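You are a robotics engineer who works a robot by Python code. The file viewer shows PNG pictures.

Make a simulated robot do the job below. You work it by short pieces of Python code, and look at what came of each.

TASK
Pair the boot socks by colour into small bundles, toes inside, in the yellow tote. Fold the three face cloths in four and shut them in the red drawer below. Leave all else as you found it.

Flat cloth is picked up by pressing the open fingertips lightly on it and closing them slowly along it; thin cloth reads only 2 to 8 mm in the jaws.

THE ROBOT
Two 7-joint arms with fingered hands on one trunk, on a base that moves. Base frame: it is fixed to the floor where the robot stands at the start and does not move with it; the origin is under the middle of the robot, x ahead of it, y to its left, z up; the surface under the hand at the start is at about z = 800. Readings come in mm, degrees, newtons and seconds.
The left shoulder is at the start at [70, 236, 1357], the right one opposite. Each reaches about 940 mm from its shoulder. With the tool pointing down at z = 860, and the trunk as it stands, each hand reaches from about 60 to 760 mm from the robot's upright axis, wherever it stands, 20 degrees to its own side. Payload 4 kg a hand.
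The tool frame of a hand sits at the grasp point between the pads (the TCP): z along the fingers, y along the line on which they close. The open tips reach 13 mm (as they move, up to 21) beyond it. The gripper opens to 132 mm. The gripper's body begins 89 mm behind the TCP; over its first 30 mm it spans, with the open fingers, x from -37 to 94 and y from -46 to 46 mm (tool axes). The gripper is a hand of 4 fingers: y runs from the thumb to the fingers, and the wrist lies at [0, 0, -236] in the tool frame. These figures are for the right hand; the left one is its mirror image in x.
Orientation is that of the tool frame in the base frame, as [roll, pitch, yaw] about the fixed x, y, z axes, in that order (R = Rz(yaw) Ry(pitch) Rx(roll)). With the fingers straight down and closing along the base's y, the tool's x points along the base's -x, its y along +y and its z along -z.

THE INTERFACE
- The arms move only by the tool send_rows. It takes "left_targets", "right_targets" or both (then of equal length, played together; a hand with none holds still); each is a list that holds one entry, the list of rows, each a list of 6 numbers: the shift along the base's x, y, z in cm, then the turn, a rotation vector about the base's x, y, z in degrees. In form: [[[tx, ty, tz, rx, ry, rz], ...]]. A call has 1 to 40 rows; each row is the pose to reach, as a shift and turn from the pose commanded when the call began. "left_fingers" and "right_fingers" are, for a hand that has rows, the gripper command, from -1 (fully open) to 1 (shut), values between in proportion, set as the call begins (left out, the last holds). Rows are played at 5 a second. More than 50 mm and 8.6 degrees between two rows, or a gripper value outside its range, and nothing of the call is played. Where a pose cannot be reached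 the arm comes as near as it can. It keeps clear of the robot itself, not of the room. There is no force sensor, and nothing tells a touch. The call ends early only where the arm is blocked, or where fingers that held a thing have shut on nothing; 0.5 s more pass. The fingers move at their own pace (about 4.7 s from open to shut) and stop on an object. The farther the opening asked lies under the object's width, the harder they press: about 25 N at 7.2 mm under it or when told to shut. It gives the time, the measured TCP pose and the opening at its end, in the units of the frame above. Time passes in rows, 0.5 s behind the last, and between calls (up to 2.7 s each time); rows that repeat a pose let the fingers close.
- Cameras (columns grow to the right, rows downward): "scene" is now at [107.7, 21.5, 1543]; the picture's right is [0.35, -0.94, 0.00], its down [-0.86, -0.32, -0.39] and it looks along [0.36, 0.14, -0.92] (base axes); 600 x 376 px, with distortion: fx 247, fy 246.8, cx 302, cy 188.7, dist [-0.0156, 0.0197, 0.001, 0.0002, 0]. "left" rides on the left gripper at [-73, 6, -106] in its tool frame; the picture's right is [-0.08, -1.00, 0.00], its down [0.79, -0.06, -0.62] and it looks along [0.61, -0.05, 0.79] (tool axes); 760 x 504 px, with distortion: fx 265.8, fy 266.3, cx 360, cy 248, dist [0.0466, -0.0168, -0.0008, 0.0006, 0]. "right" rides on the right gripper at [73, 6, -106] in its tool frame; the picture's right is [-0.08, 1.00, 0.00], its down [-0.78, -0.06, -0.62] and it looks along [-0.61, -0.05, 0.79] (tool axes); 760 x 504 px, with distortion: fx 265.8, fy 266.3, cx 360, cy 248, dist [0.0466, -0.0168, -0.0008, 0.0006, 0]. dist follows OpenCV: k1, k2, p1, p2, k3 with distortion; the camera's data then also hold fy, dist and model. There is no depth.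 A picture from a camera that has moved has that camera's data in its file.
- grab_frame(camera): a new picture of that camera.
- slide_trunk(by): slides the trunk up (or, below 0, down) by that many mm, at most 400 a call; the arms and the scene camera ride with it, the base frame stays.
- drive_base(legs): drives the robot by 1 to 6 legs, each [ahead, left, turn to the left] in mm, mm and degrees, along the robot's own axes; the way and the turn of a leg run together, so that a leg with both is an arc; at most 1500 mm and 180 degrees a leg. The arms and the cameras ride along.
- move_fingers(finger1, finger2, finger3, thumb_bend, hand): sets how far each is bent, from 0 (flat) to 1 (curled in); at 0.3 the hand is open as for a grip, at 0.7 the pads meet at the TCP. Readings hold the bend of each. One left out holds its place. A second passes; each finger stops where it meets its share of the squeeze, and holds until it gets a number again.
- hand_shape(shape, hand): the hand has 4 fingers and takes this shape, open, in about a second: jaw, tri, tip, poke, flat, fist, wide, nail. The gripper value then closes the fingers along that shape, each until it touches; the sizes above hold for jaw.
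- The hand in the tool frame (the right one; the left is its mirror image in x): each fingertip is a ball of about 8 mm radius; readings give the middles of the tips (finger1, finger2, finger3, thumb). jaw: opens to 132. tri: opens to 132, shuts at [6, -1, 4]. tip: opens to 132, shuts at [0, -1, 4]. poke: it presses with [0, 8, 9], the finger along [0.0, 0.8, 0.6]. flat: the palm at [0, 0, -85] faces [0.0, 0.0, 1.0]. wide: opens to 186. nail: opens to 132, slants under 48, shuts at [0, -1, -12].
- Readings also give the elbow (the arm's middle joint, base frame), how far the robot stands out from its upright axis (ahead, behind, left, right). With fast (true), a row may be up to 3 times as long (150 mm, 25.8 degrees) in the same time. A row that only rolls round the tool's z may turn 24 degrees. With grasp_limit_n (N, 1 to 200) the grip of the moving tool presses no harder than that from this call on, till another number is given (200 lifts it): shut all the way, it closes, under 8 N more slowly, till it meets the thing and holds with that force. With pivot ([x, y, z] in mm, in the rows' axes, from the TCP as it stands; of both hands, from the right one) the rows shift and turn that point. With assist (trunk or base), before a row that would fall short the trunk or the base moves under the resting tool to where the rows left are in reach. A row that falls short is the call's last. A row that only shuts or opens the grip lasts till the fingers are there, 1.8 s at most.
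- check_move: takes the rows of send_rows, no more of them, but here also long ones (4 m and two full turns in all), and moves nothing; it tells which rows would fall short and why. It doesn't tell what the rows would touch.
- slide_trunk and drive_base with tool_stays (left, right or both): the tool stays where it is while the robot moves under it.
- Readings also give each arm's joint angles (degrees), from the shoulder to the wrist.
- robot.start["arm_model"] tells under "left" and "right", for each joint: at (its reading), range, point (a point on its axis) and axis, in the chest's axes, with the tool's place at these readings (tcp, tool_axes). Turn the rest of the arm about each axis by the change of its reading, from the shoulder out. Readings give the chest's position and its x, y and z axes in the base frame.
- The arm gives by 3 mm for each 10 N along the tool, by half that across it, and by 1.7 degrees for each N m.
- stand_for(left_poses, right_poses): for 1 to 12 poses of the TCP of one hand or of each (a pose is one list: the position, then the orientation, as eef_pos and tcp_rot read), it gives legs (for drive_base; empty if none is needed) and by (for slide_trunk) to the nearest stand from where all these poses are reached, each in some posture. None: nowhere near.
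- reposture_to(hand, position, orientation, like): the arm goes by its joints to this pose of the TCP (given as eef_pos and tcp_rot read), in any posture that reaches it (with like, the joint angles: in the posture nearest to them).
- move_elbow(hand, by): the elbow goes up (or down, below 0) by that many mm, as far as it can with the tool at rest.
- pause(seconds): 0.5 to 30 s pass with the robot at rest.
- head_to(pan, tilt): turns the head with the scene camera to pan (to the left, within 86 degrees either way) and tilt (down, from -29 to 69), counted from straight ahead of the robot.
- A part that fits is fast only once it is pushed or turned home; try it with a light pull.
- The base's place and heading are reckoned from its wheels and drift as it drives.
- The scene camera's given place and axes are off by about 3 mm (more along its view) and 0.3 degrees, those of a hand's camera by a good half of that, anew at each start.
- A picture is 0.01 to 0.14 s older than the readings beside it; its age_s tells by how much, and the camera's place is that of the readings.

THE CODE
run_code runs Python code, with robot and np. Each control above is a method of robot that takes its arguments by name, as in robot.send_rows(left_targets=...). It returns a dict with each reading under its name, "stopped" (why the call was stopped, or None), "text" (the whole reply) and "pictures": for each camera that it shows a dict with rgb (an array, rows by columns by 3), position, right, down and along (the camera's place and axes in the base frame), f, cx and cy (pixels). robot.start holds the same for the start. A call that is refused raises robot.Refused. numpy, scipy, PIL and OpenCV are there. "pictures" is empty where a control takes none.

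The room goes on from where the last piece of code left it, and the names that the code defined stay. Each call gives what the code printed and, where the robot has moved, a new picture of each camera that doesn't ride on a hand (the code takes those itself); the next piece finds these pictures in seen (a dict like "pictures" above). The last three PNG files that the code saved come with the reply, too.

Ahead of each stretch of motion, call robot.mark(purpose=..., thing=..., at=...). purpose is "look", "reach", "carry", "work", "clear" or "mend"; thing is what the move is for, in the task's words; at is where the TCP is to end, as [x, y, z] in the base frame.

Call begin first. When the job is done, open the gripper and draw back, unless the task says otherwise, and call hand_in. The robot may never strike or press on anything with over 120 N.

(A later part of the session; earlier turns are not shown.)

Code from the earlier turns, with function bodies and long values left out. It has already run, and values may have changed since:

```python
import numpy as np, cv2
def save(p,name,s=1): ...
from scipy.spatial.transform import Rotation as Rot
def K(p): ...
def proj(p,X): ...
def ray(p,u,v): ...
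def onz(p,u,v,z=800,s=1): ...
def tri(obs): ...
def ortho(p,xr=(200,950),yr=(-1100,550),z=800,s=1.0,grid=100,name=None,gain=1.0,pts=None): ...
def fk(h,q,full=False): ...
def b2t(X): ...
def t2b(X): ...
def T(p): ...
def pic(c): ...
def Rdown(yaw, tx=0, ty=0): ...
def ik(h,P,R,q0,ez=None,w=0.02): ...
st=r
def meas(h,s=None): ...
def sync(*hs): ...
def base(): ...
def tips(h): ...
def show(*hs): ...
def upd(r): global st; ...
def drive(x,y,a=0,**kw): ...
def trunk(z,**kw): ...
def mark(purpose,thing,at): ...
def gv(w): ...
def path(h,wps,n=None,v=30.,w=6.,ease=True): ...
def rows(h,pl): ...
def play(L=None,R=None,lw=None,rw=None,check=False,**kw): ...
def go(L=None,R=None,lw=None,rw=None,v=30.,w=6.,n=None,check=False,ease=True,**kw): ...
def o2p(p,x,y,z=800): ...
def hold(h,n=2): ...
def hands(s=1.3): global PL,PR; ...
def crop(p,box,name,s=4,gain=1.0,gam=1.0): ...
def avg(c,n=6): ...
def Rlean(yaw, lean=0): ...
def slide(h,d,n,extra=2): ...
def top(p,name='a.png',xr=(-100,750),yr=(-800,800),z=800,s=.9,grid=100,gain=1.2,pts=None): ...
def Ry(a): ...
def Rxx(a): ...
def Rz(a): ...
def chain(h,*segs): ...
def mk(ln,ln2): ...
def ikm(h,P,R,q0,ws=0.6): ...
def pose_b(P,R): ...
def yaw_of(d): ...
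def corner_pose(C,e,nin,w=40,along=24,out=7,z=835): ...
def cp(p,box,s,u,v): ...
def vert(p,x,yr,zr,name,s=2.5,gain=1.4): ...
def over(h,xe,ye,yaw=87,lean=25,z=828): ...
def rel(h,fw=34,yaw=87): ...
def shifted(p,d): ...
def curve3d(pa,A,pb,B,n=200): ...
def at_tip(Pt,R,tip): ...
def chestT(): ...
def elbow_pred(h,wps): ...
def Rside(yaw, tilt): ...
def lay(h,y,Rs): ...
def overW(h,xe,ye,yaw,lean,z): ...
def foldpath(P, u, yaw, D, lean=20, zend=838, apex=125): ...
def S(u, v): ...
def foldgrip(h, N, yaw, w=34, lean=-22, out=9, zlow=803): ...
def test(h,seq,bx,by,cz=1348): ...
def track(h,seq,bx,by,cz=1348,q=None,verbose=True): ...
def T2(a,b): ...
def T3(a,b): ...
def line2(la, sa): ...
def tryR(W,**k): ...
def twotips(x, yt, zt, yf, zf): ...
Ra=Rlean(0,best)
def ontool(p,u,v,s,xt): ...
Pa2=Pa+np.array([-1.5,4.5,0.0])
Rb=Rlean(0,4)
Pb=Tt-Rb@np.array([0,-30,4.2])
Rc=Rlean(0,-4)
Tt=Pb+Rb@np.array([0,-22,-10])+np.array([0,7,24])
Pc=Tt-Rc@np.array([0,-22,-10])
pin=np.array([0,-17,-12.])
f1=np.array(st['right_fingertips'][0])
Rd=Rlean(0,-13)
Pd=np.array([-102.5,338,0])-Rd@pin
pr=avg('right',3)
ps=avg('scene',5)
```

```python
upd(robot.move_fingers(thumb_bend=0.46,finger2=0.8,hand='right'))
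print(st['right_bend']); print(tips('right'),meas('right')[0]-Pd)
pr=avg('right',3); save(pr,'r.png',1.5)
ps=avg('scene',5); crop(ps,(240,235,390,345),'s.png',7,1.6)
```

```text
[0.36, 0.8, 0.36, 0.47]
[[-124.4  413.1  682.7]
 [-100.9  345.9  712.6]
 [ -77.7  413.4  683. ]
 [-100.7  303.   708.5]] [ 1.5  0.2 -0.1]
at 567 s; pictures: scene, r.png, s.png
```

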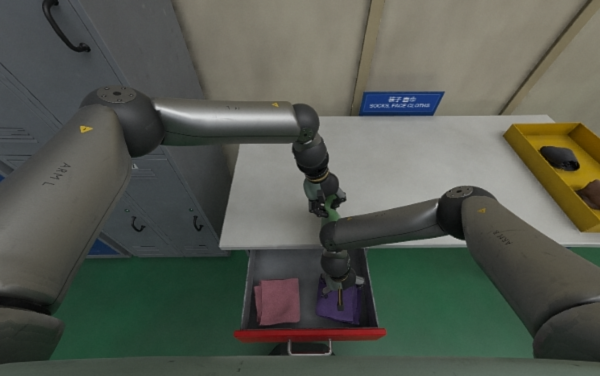

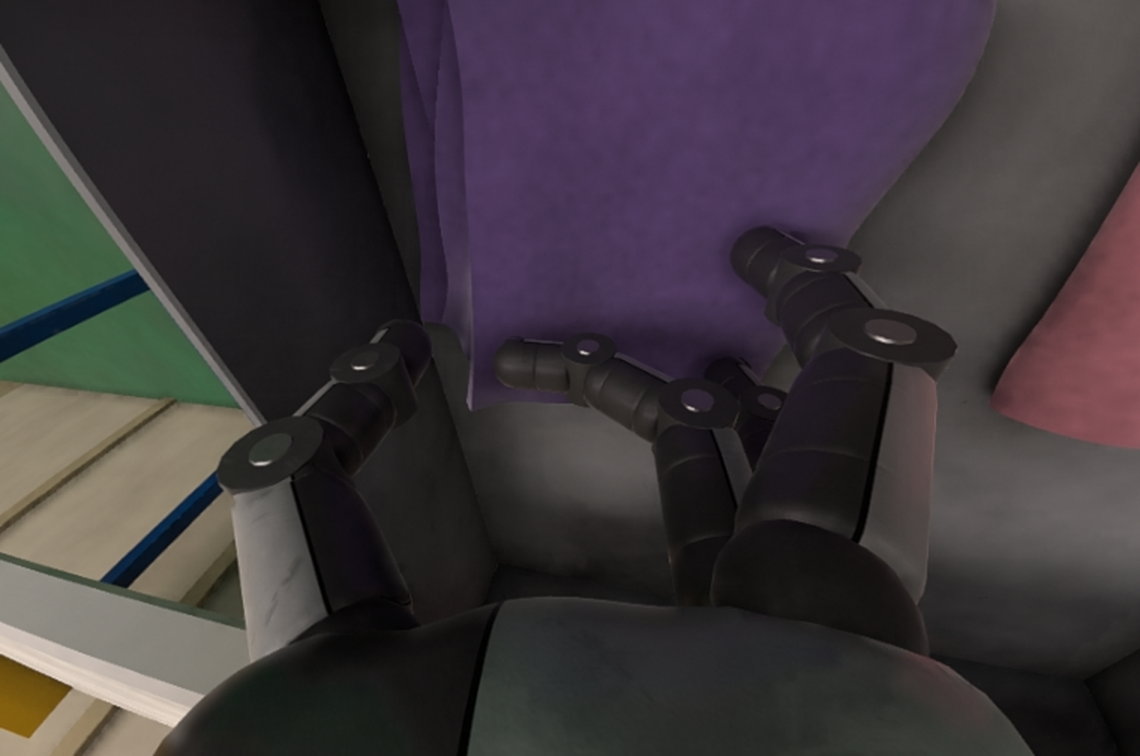

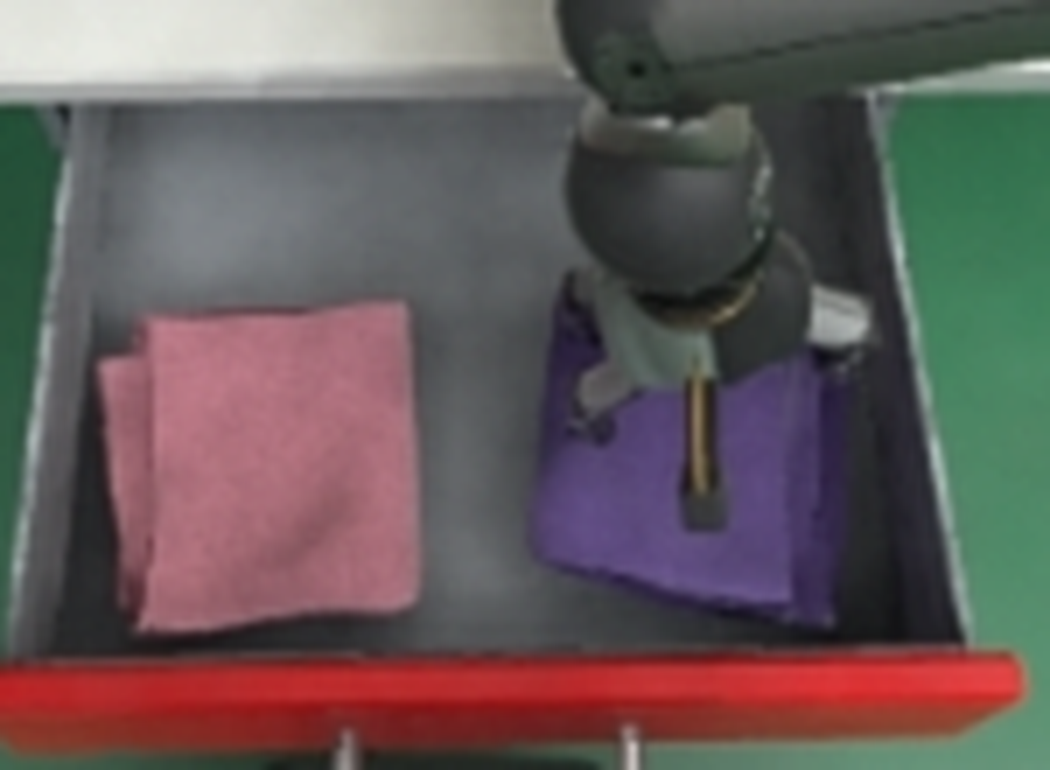

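```python
pr=avg('right',8); crop(pr,(240,60,400,300),'c.png',4.5,2.6)
ps=avg('scene',12); crop(ps,(310,265,375,335),'s.png',14,2.0)
print(pr['position'])
for nm,u,v in [('top corner',470,408),('top edge',466,200),('top edge',452,10),('L2',447,310),('L2',437,150),('bottom',423,320),('bottom',402,10)]:
    print(nm,[onz(pr,u,v,z,1.5).round()[:2] for z in (657,667,677,690,700)])
```

```text
[-173.9  380.4  805.1]
Traceback (most recent call last):
  File "code222", line 5, in <module>
    print(nm,[onz(pr,u,v,z,1.5).round()[:2] for z in (657,667,677,690,700)])
              ~~~^^^^^^^^^^^^^^
  File "code3", line 23, in onz
    d=ray(p,u,v); t=(z-p['position'][2])/d[2]; return p['position']+t*d
  File "code3", line 20, in ray
    d=Rc(p).T@np.array([pt[0],pt[1],1.]); return d/np.linalg.norm(d)
      ~~^^^
TypeError: 'numpy.ndarray' object is not callable
at 567 s; pictures: c.png, s.png
```

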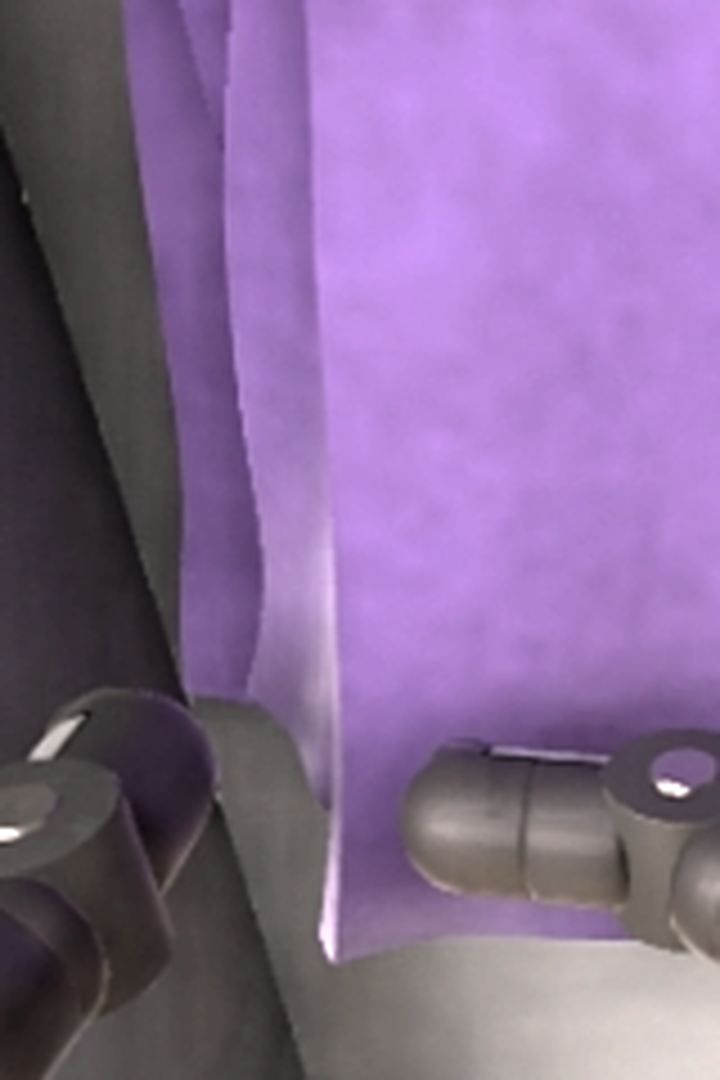

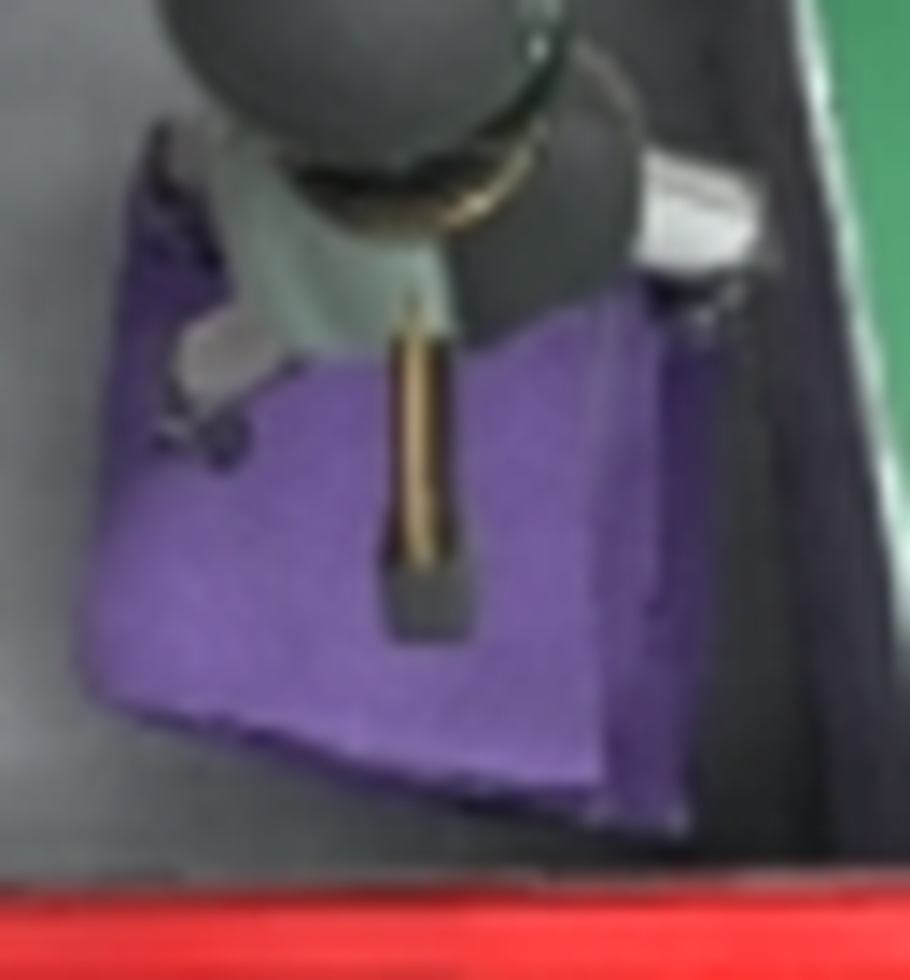

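```python
def Rc(p): return np.array([p['right'],p['down'],p['along']],float)
import types
used=set()
for k,v in list(globals().items()):
    if isinstance(v,types.FunctionType):
        def allnames(c):
            s=set(c.co_names)
            for x in c.co_consts:
                if isinstance(x,types.CodeType): s|=allnames(x)
            return s
        hit=allnames(v.__code__)&{'Ra','Rb','Rd','Rg','Rg2','Pa','Pb','Pc','Pd','A','B','C','W','tt','ff','pin','f1','best','Tt','Ft','seq','names','bs','br','r','P','R','LA','LB','PL','PR','RW','xs','xg','wv','P1','P2','Pn','d','t','ok','wp','u','v'}
        if hit: print(k,hit)
print(proj(pr,tips('right')[3]) if True else '')
for nm,u,v in [('top corner',470,408),('top edge',466,200),('top edge',452,10),('L2',443,320),('L2',437,150),('bottom',423,320),('bottom',402,10)]:
    print(nm,[onz(pr,u,v,z,1.5).round()[:2] for z in (657,667,677,690,700)])
```

```text
hands {'PR', 'PL'}
mk {'P'}
T2 {'br', 'bs'}
T3 {'br'}
[265.  232.7]
top corner [array([-25., 294.]), array([-35., 300.]), array([-45., 306.]), array([-58., 314.]), array([-68., 319.])]
top edge [array([-134.,  314.]), array([-137.,  319.]), array([-139.,  323.]), array([-143.,  329.]), array([-146.,  334.])]
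top edge [array([-185.,  321.]), array([-185.,  325.]), array([-184.,  329.]), array([-183.,  334.]), array([-182.,  338.])]
L2 [array([-81., 292.]), array([-87., 298.]), array([-94., 304.]), array([-102.,  312.]), array([-108.,  318.])]
L2 [array([-151.,  307.]), array([-152.,  312.]), array([-154.,  317.]), array([-156.,  323.]), array([-157.,  328.])]
bottom [array([-80., 281.]), array([-87., 288.]), array([-93., 295.]), array([-101.,  303.]), array([-108.,  310.])]
bottom [array([-187.,  305.]), array([-186.,  310.]), array([-185.,  315.]), array([-184.,  322.]), array([-183.,  327.])]
at 567 s; pictures: none, as the robot has not moved
```

```python
upd(robot.move_fingers(thumb_bend=0.62,finger2=0.54,hand='right'))
f1=np.array(st['right_fingertips'][0]); print(st['right_fingertips'])
F0=Pd+Rd@f1
Re=Rlean(0,-1); Pe=np.array([F0[0],F0[1]+1,680.6])-Re@f1
Rf=Rlean(-7,-1); Pf=Pe+np.array([-2,34,0])
mark('mend','purple face cloth',Pf)
pl_=chain('right',([(Pe,Re)],dict(n=4)),([(Pf,Rf)],dict(n=6)))
play(R=pl_)
print(tips('right'),meas('right')[0]-Pf)
pr=avg('right',3); save(pr,'r.png',1.5)
ps=avg('scene',5); crop(ps,(240,235,390,345),'s.png',7,1.6)
```

```text
[[23.2, 63.9, 5.0], [-0.1, 27.0, 5.5], [-23.5, 64.0, 4.5], [0.3, -23.4, 3.8]]
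NOTE ["right joints allow a turn about the tool's z of: [290.0, -260.0]"]
[[-118.7  450.9  679.2]
 [ -99.6  418.7  681. ]
 [ -72.5  445.2  680.9]
 [-106.8  361.3  682.8]] [ 0.9  0.4 -0.4]
at 571 s; pictures: scene, r.png, s.png
```

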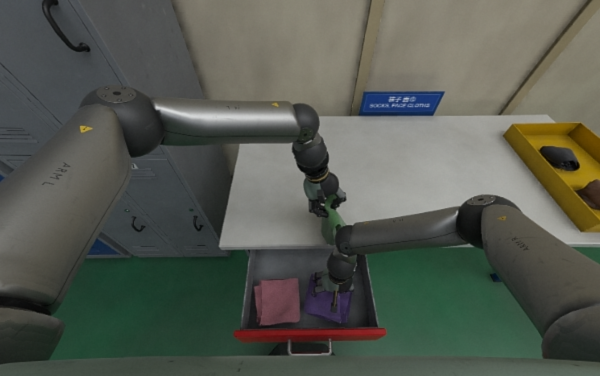

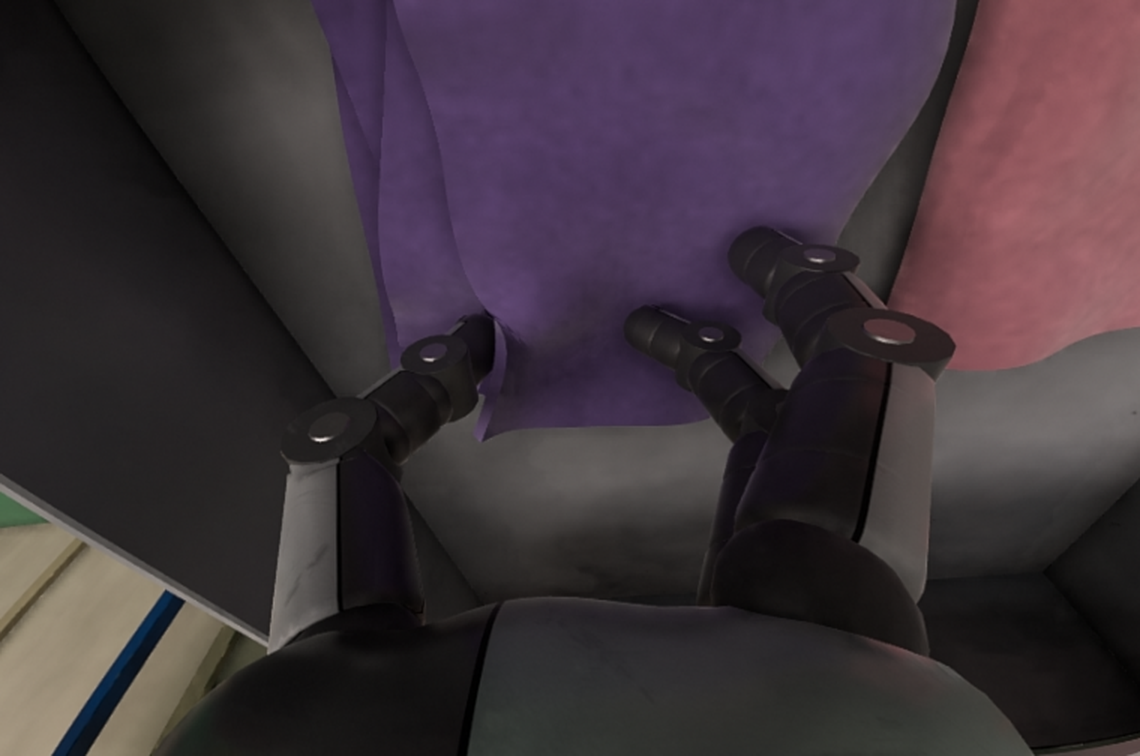

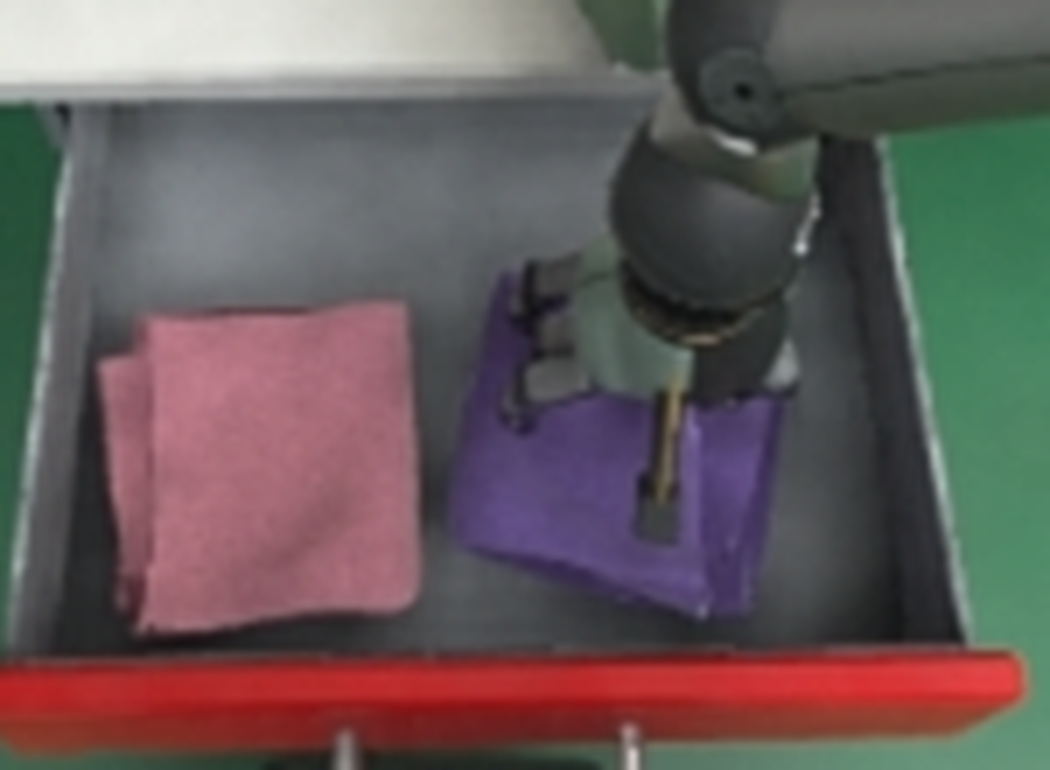

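```python
ctr=np.array([-118,400,0.]); Q=Rot.from_euler('z',14,degrees=True).as_matrix()
Pg=ctr+Q@(Pf-ctr)+np.array([-2,0,0]); Rg_=Q@Rf
mark('mend','purple face cloth',Pg)
go(R=[(Pg,Rg_)],n=5)
W=[(Pg+np.array([0,-3,30]),Rg_),((-122,368,775),Rlean(16,0))]
mark('clear','purple face cloth',W[-1][0])
go(R=W,v=24)
pr=avg('right',4); save(pr,'r.png',1.5)
ps=avg('scene',5); crop(ps,(240,235,390,345),'s.png',7,1.6)
top(pr,'a.png',(-240,-20),(260,540),z=670,s=3.5,grid=50,gain=2)
```

```text
NOTE ["right joints allow a turn about the tool's z of: [300.0, -250.0]"]
NOTE ["right joints allow a turn about the tool's z of: [120.0, -240.0]"]
at 573 s; pictures: scene, r.png, s.png, a.png
```

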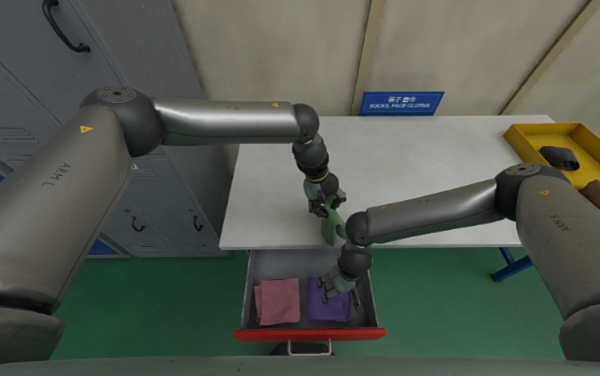

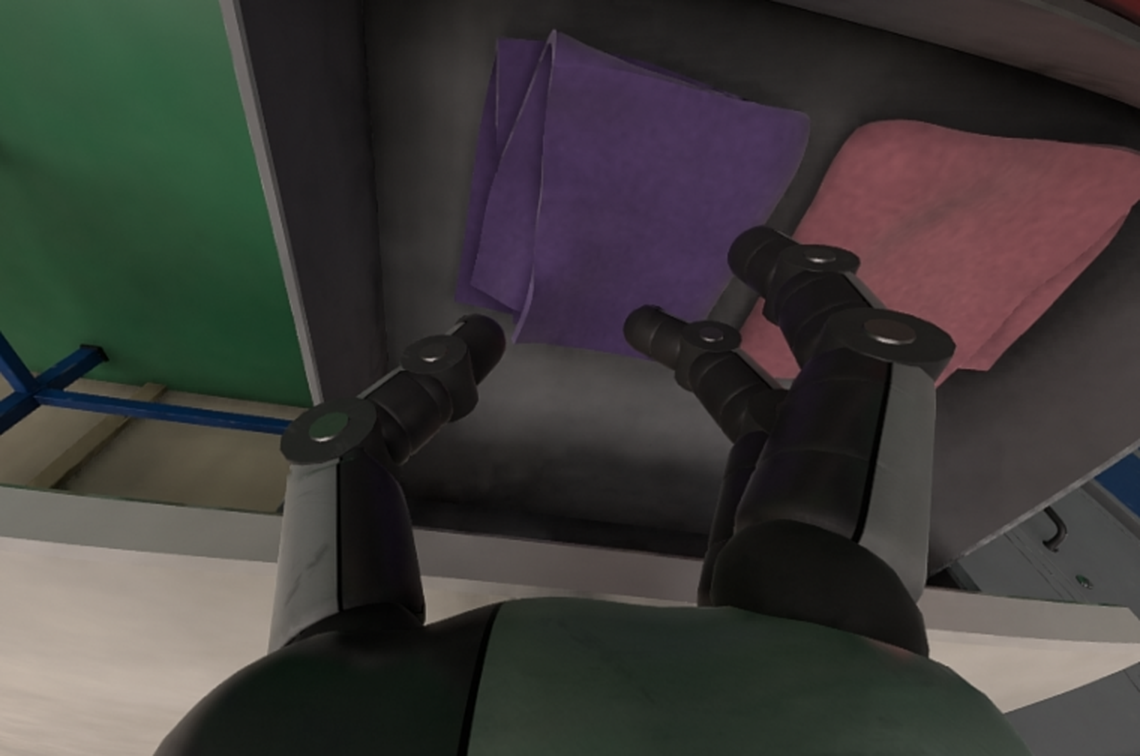

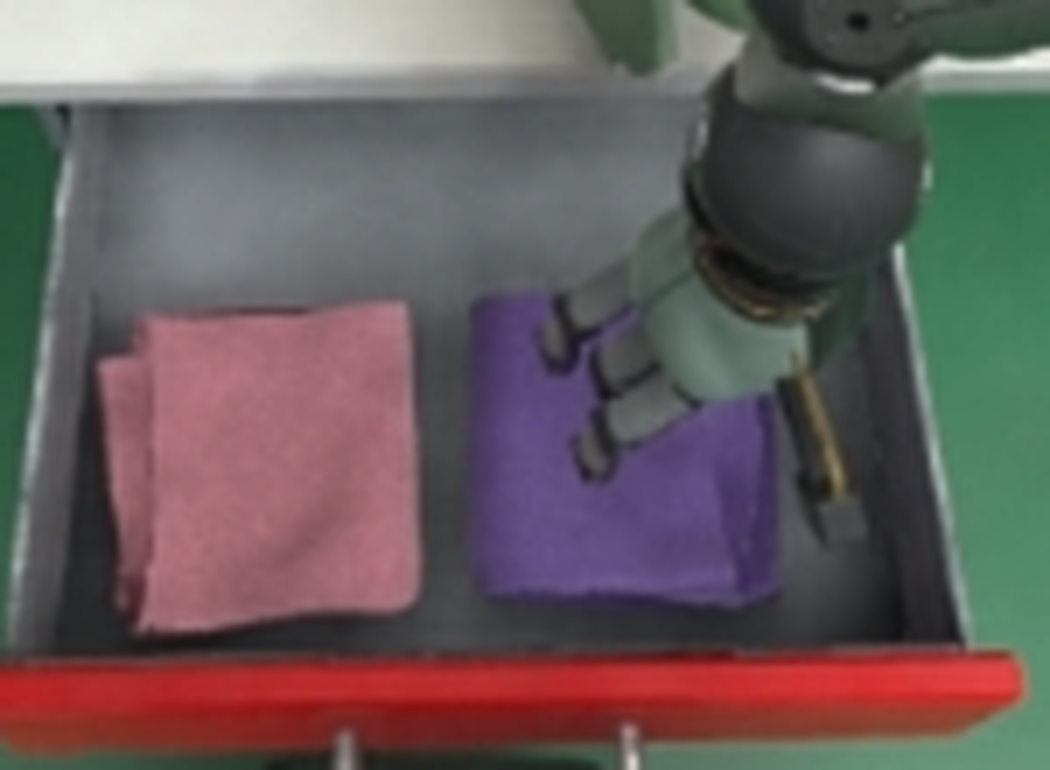

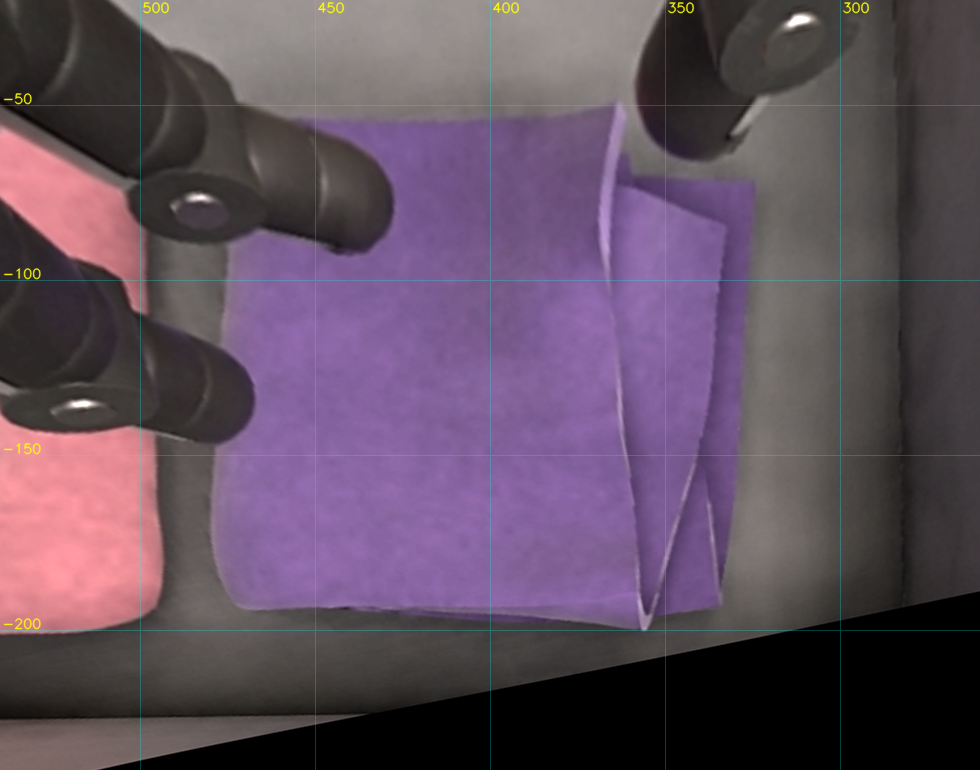

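```python
xg=-127
RW=[((-124,310,815),Rlean(38,0)),((-128,170,835),Rlean(75,0)),((-128,70,835),Rlean(90,0))]
LA=[((0,368,957),Rlean(0,-15)),((-95,280,937),Rlean(0,-15)),((xg,242,882),Rlean(0,-15)),((xg,238,820),Rlean(0,-17))]
LB=[((xg,275,790),Rlean(0,-19)),((xg,312,770),Rlean(0,-19)),((xg,338,758),Rlean(0,-18))]
PLr=hold('left',5)+chain('left',(LA,dict(v=27)),(LB,dict(v=18))); PRr=path('right',RW,v=32,w=8)
for i in range(0,len(PLr),2):
    print(i,PLr[i][0].round(),PRr[min(i,len(PRr)-1)][0].round())
mark('carry','green face cloth',LB[-1][0])
if play(L=PLr,R=PRr,check=True): play(L=PLr,R=PRr,rw=32)
show()
pl=avg('left',3); save(pl,'l.png',1.5)
pr=avg('right',3); crop(pr,(230,220,520,420),'r.png',3.5,1.6)
ps=avg('scene',5); crop(ps,(270,235,410,345),'s.png',7,1.6)
```

```text
0 [ 60. 415. 953.] [-122.  359.  784.]
2 [ 60. 415. 953.] [-123.  331.  806.]
4 [ 60. 415. 953.] [-125.  291.  820.]
6 [ 35. 396. 956.] [-127.  238.  830.]
8 [  3. 370. 957.] [-128.  181.  835.]
10 [-35. 338. 954.] [-128.  130.  835.]
12 [-73. 302. 946.] [-128.   87.  835.]
14 [-104.  270.  930.] [-128.   70.  835.]
16 [-126.  244.  892.] [-128.   70.  835.]
18 [-127.  239.  854.] [-128.   70.  835.]
20 [-127.  238.  820.] [-128.   70.  835.]
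22 [-127.  254.  805.] [-128.   70.  835.]
24 [-127.  278.  788.] [-128.   70.  835.]
26 [-127.  305.  773.] [-128.   70.  835.]
28 [-127.  329.  762.] [-128.   70.  835.]
every row is in reach
NOTE ["left joints allow a turn about the tool's z of: [90.0, -290.0]", "right joints allow a turn about the tool's z of: [230.0, -110.0]"]
left [-126.   338.2  757.2] err [ 1.   0.2 -0.8] 0.4 w 12.6 bend [0.7, 0.67, 0.7, 0.66] q [66, -2, -119, 84, -40, -19, -100]
    tips [[-23.7, 9.6, 3.1], [0.9, 12.2, 5.2], [22.8, 10.4, 3.8], [0.2, -11.4, 2.0]] low [743.2 740.5 742.4 750.9]
right [-127.    70.4  834.9] err [ 1.   0.4 -0.1] 0.4 w 31.5 bend [0.6, 0.6, 0.6, 0.61] q [82, 77, -122, 113, -53, -16, -58]
    tips [[23.2, 23.8, 4.7], [0.0, 24.6, 4.4], [-23.3, 23.6, 5.1], [0.3, -24.4, 4.0]] low [822.2 822.6 822.  822.8]
t 580.4 base [-475.9  493.3    0.1] chest z 1349.7
at 581 s; pictures: scene, l.png, r.png, s.png
```

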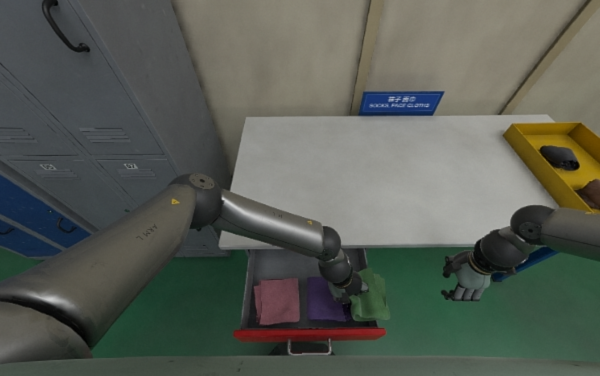

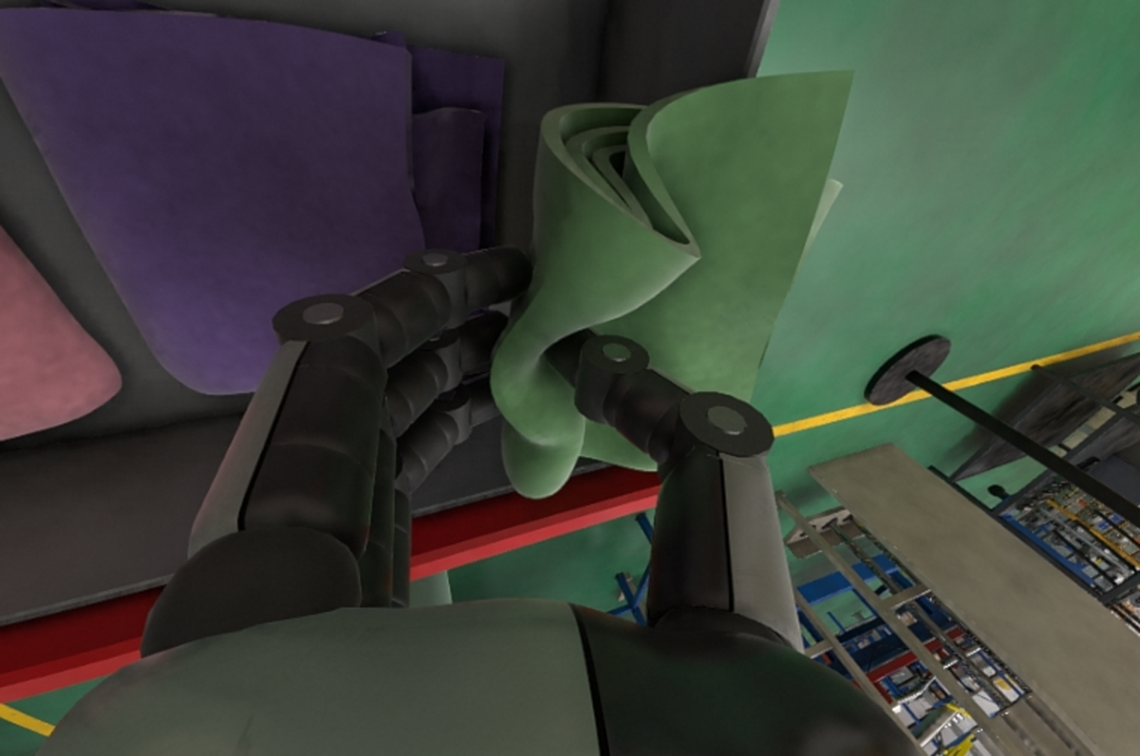

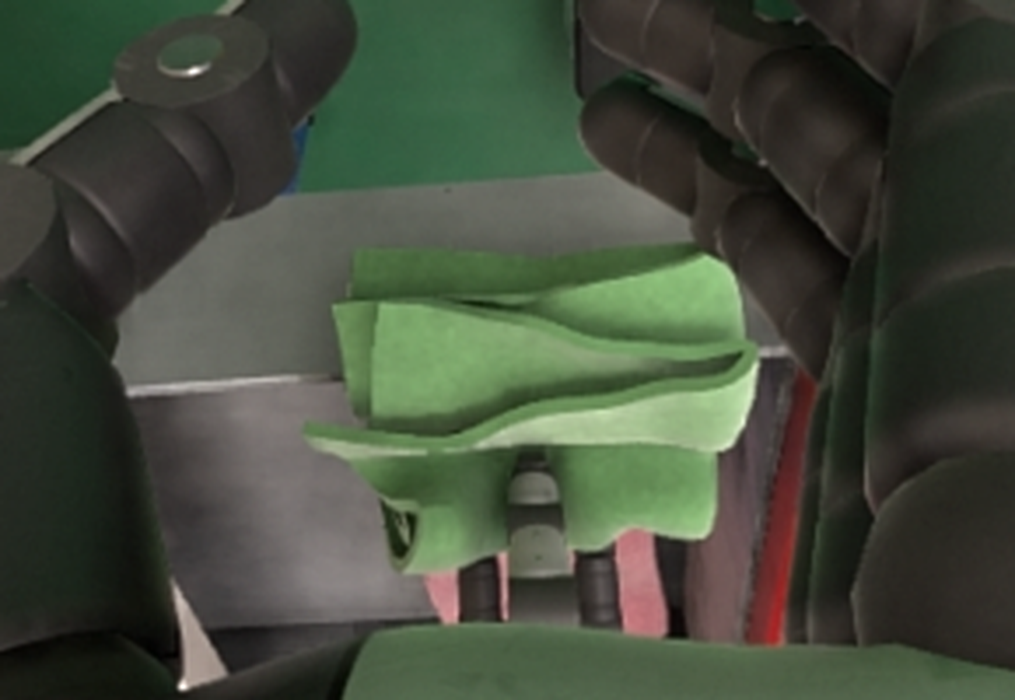

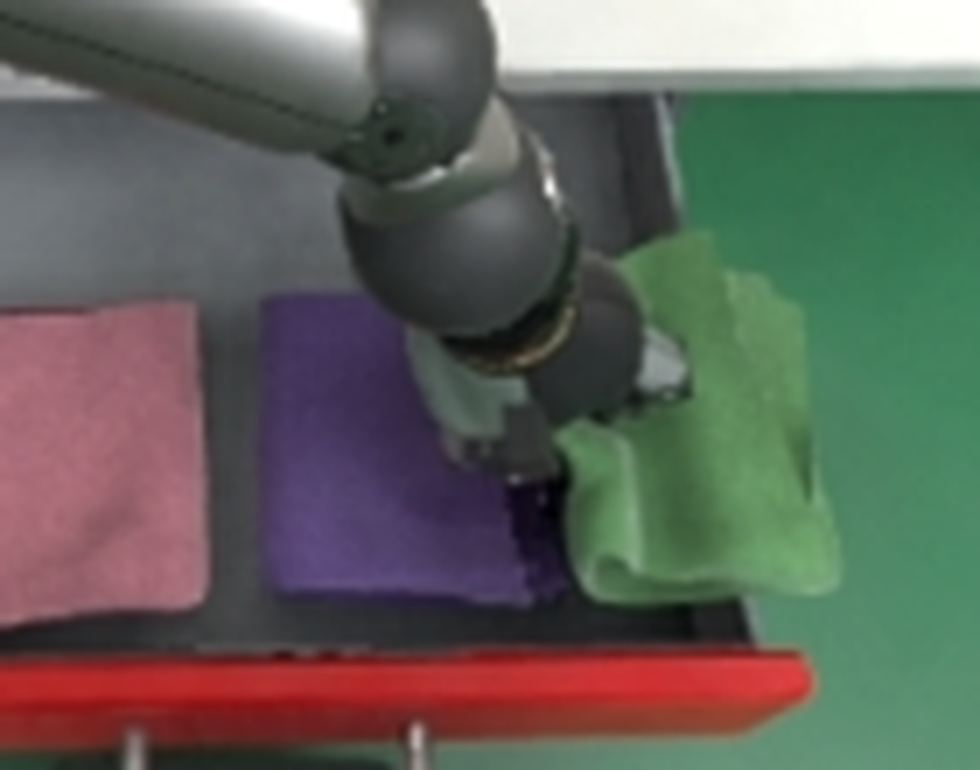

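```python
LC=[((xg,366,738),Rlean(0,-18)),((xg,395,724),Rlean(0,-17)),((xg,422,717),Rlean(0,-16)),((xg,444,714),Rlean(0,-15))]
mark('carry','green face cloth',LC[-1][0])
if go(L=LC,v=15,check=True): go(L=LC,v=15)
show()
pl=avg('left',3); save(pl,'l.png',1.5)
pr=avg('right',3); crop(pr,(280,280,480,420),'r.png',5,1.8)
ps=avg('scene',5); crop(ps,(240,235,390,345),'s.png',7,1.6)
```

```text
every row is in reach
NOTE ["left joints allow a turn about the tool's z of: [80.0, -360.0]"]
left [-126.2  443.8  713.6] err [ 0.8 -0.2 -0.4] 0.4 w 12.6 bend [0.7, 0.67, 0.7, 0.67] q [65, 8, -126, 89, -35, -20, -106]
    tips [[-23.7, 9.6, 3.1], [-0.1, 13.9, 4.6], [23.4, 10.0, 3.5], [0.2, -11.4, 2.0]] low [700.  697.6 699.8 706.6]
right [-127.    70.6  834.9] err [ 1.   0.6 -0.1] 0.4 w 31.5 bend [0.6, 0.6, 0.6, 0.61] q [82, 77, -122, 113, -53, -16, -58]
    tips [[23.2, 23.8, 4.7], [0.0, 24.6, 4.4], [-23.3, 23.6, 5.1], [0.3, -24.4, 4.0]] low [822.2 822.6 822.  822.8]
t 582.9 base [-475.9  493.3    0.1] chest z 1349.9
at 583 s; pictures: scene, l.png, r.png, s.png
```

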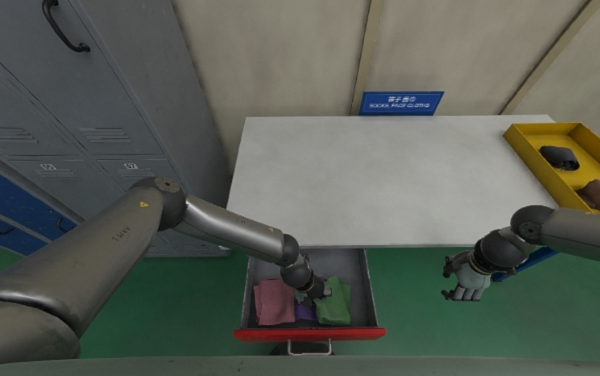

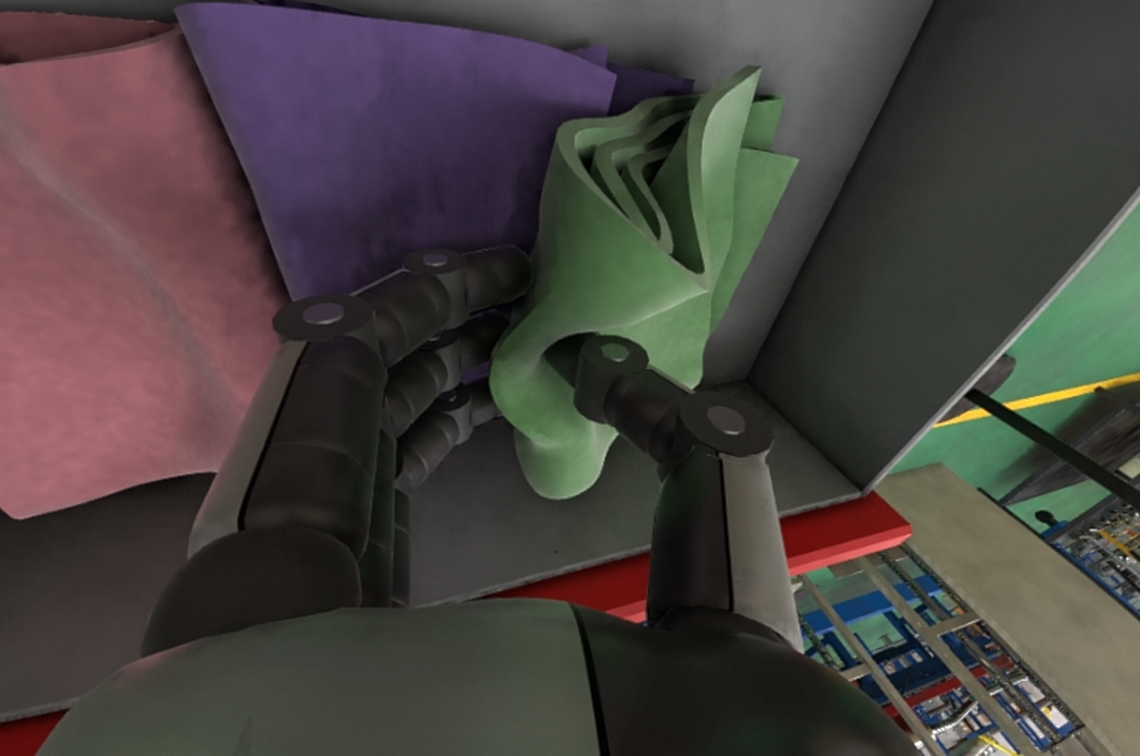

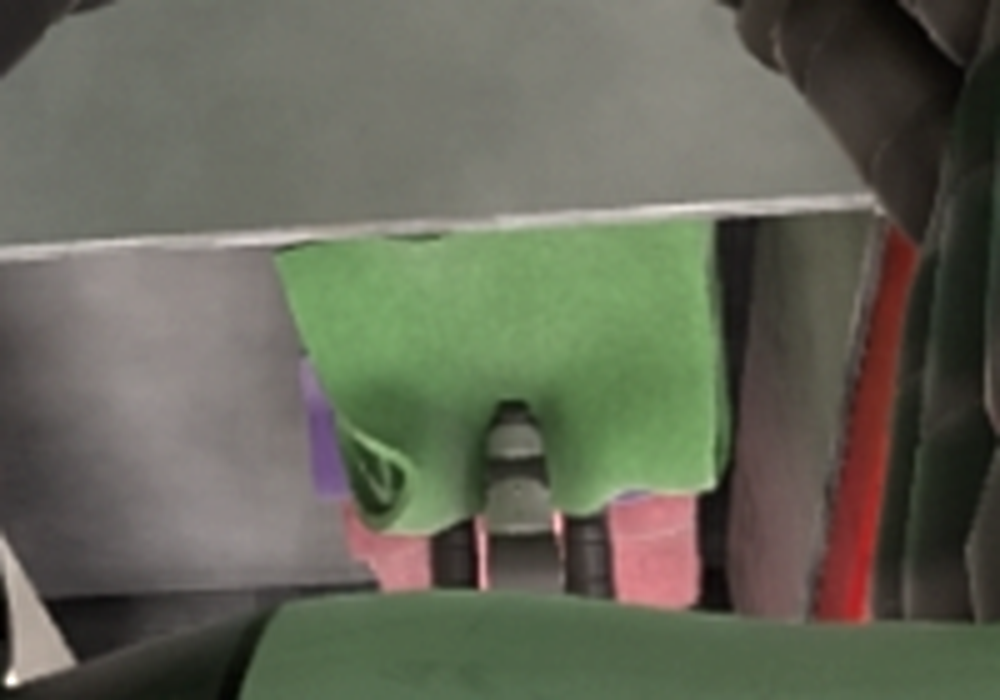

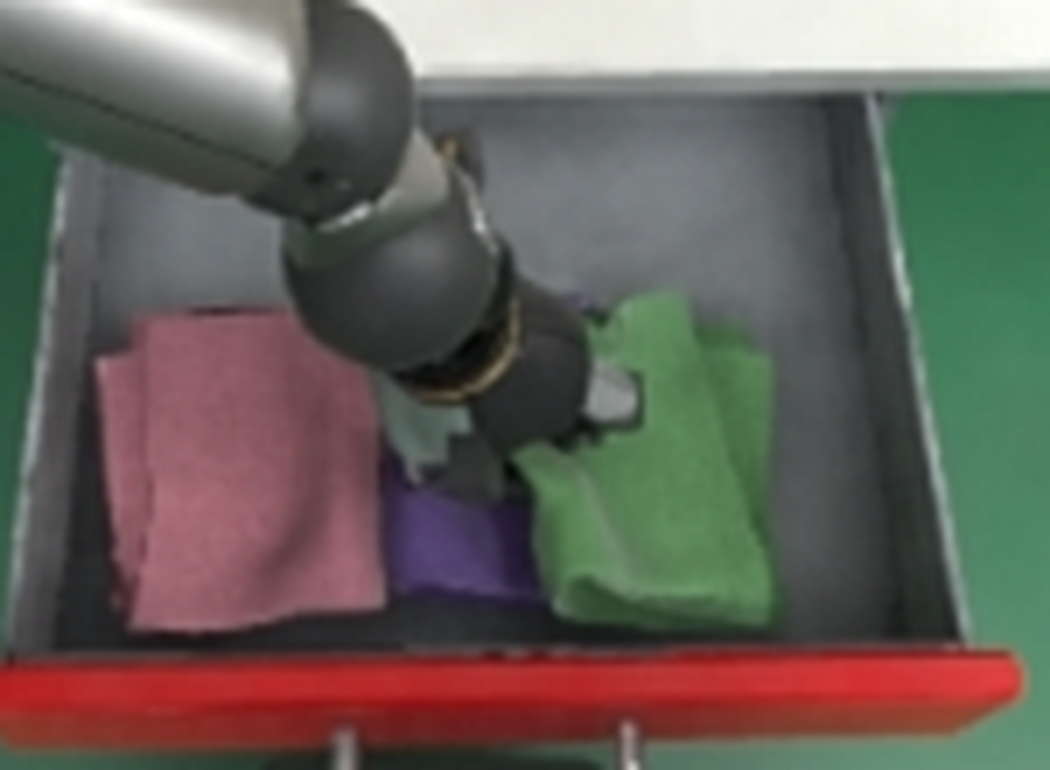

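```python
bs=(240,235,390,345)
print('top',tri([cp(ps,bs,7,683,293),(pl,755,68,1.5)]))
print('L2',tri([cp(ps,bs,7,768,352),(pl,797,158,1.5)]))
print('L3',tri([cp(ps,bs,7,745,326),(pl,783,98,1.5)]))
print('nose tip',tri([cp((pr),(280,280,480,420),5,385,525),(pl,705,282,1.5)]))
pl=avg('left',6); crop(pl,(340,20,560,240),'c.png',4.5,1.8)
```

```text
top (array([-52.6, 364.1, 670.3]), [0.4, 0.4])
L2 (array([-79.6, 323. , 661.7]), [0.0, 0.0])
L3 (array([-61.7, 330.4, 648.7]), [1.1, 1.1])
nose tip (array([-91. , 416.7, 745.7]), [2.2, 2.2])
at 583 s; pictures: c.png
```

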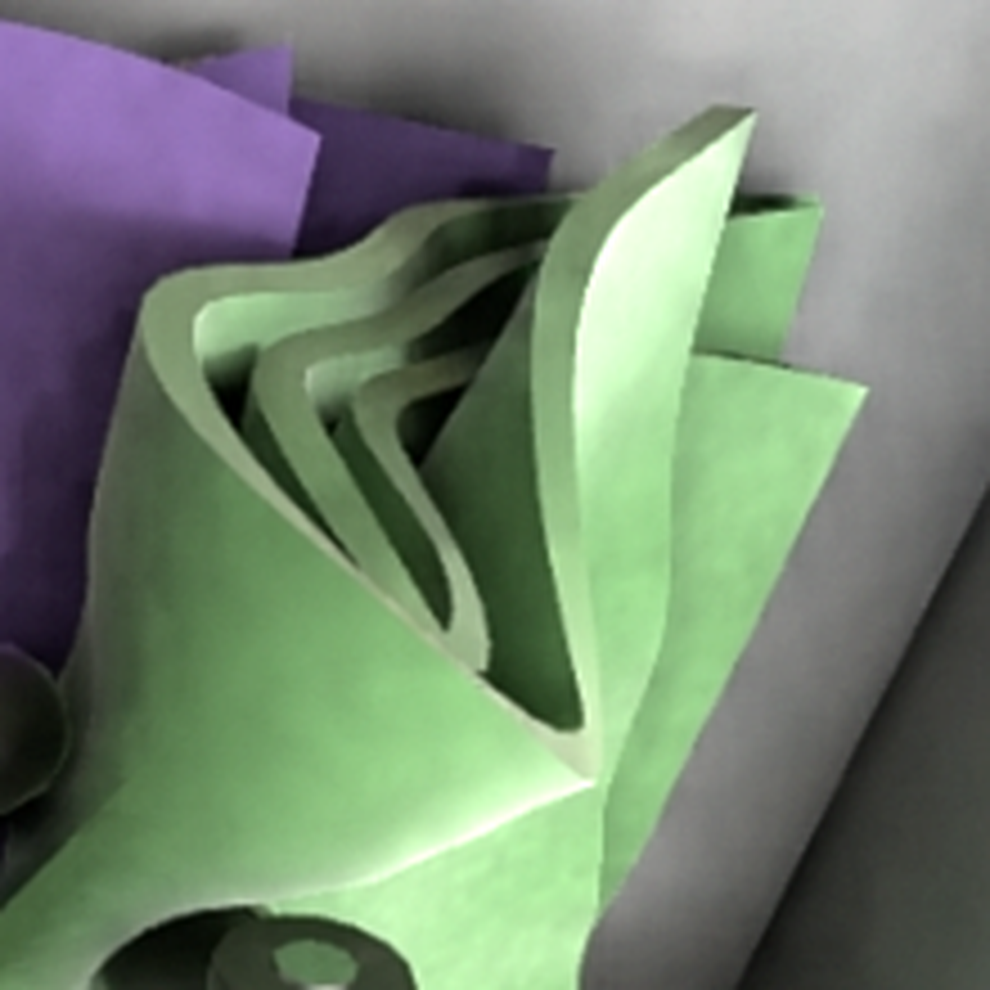

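```python
mark('carry','green face cloth',(xg,422,706))
go(L=[((xg,422,706),Rlean(0,-12))],n=5)
pl0=avg('left',3); save(pl0,'a.png',1.2)
mark('clear','green face cloth',(xg,434,706))
pl_=path('left',[((xg,434,706),Rlean(0,-14))],n=7,ease=False)
play(L=pl_+[pl_[-1]],lw=54,grasp_limit_n=200)
show(); print(tips('left'))
pl=avg('left',3); save(pl,'l.png',1.5)
ps=avg('scene',5); crop(ps,(240,235,390,345),'s.png',7,1.6)
```

```text
NOTE ["left joints allow a turn about the tool's z of: [80.0, -360.0]"]
NOTE ["left joints allow a turn about the tool's z of: [80.0, -360.0]"]
left [-125.9  434.   705.4] err [ 1.1 -0.  -0.6] 0.2 w 53.9 bend [0.54, 0.54, 0.54, 0.53] q [64, 6, -125, 86, -36, -20, -106]
    tips [[-22.5, 34.8, 6.3], [0.5, 34.7, 5.1], [23.5, 35.1, 4.6], [0.1, -36.5, 4.0]] low [682.8 684.1 684.5 702.3]
right [-127.1   70.5  834.9] err [ 0.9  0.5 -0.1] 0.4 w 31.5 bend [0.6, 0.6, 0.6, 0.61] q [82, 77, -122, 113, -53, -16, -58]
    tips [[23.2, 23.8, 4.7], [0.0, 24.6, 4.4], [-23.3, 23.6, 5.1], [0.3, -24.4, 4.0]] low [822.2 822.6 822.  822.8]
t 586.0 base [-475.9  493.3    0.1] chest z 1349.9
[[-103.3  466.1  690.8]
 [-126.3  466.4  692.1]
 [-149.3  467.   692.5]
 [-126.2  397.6  710.3]]
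at 586 s; pictures: scene, a.png, l.png, s.png
```

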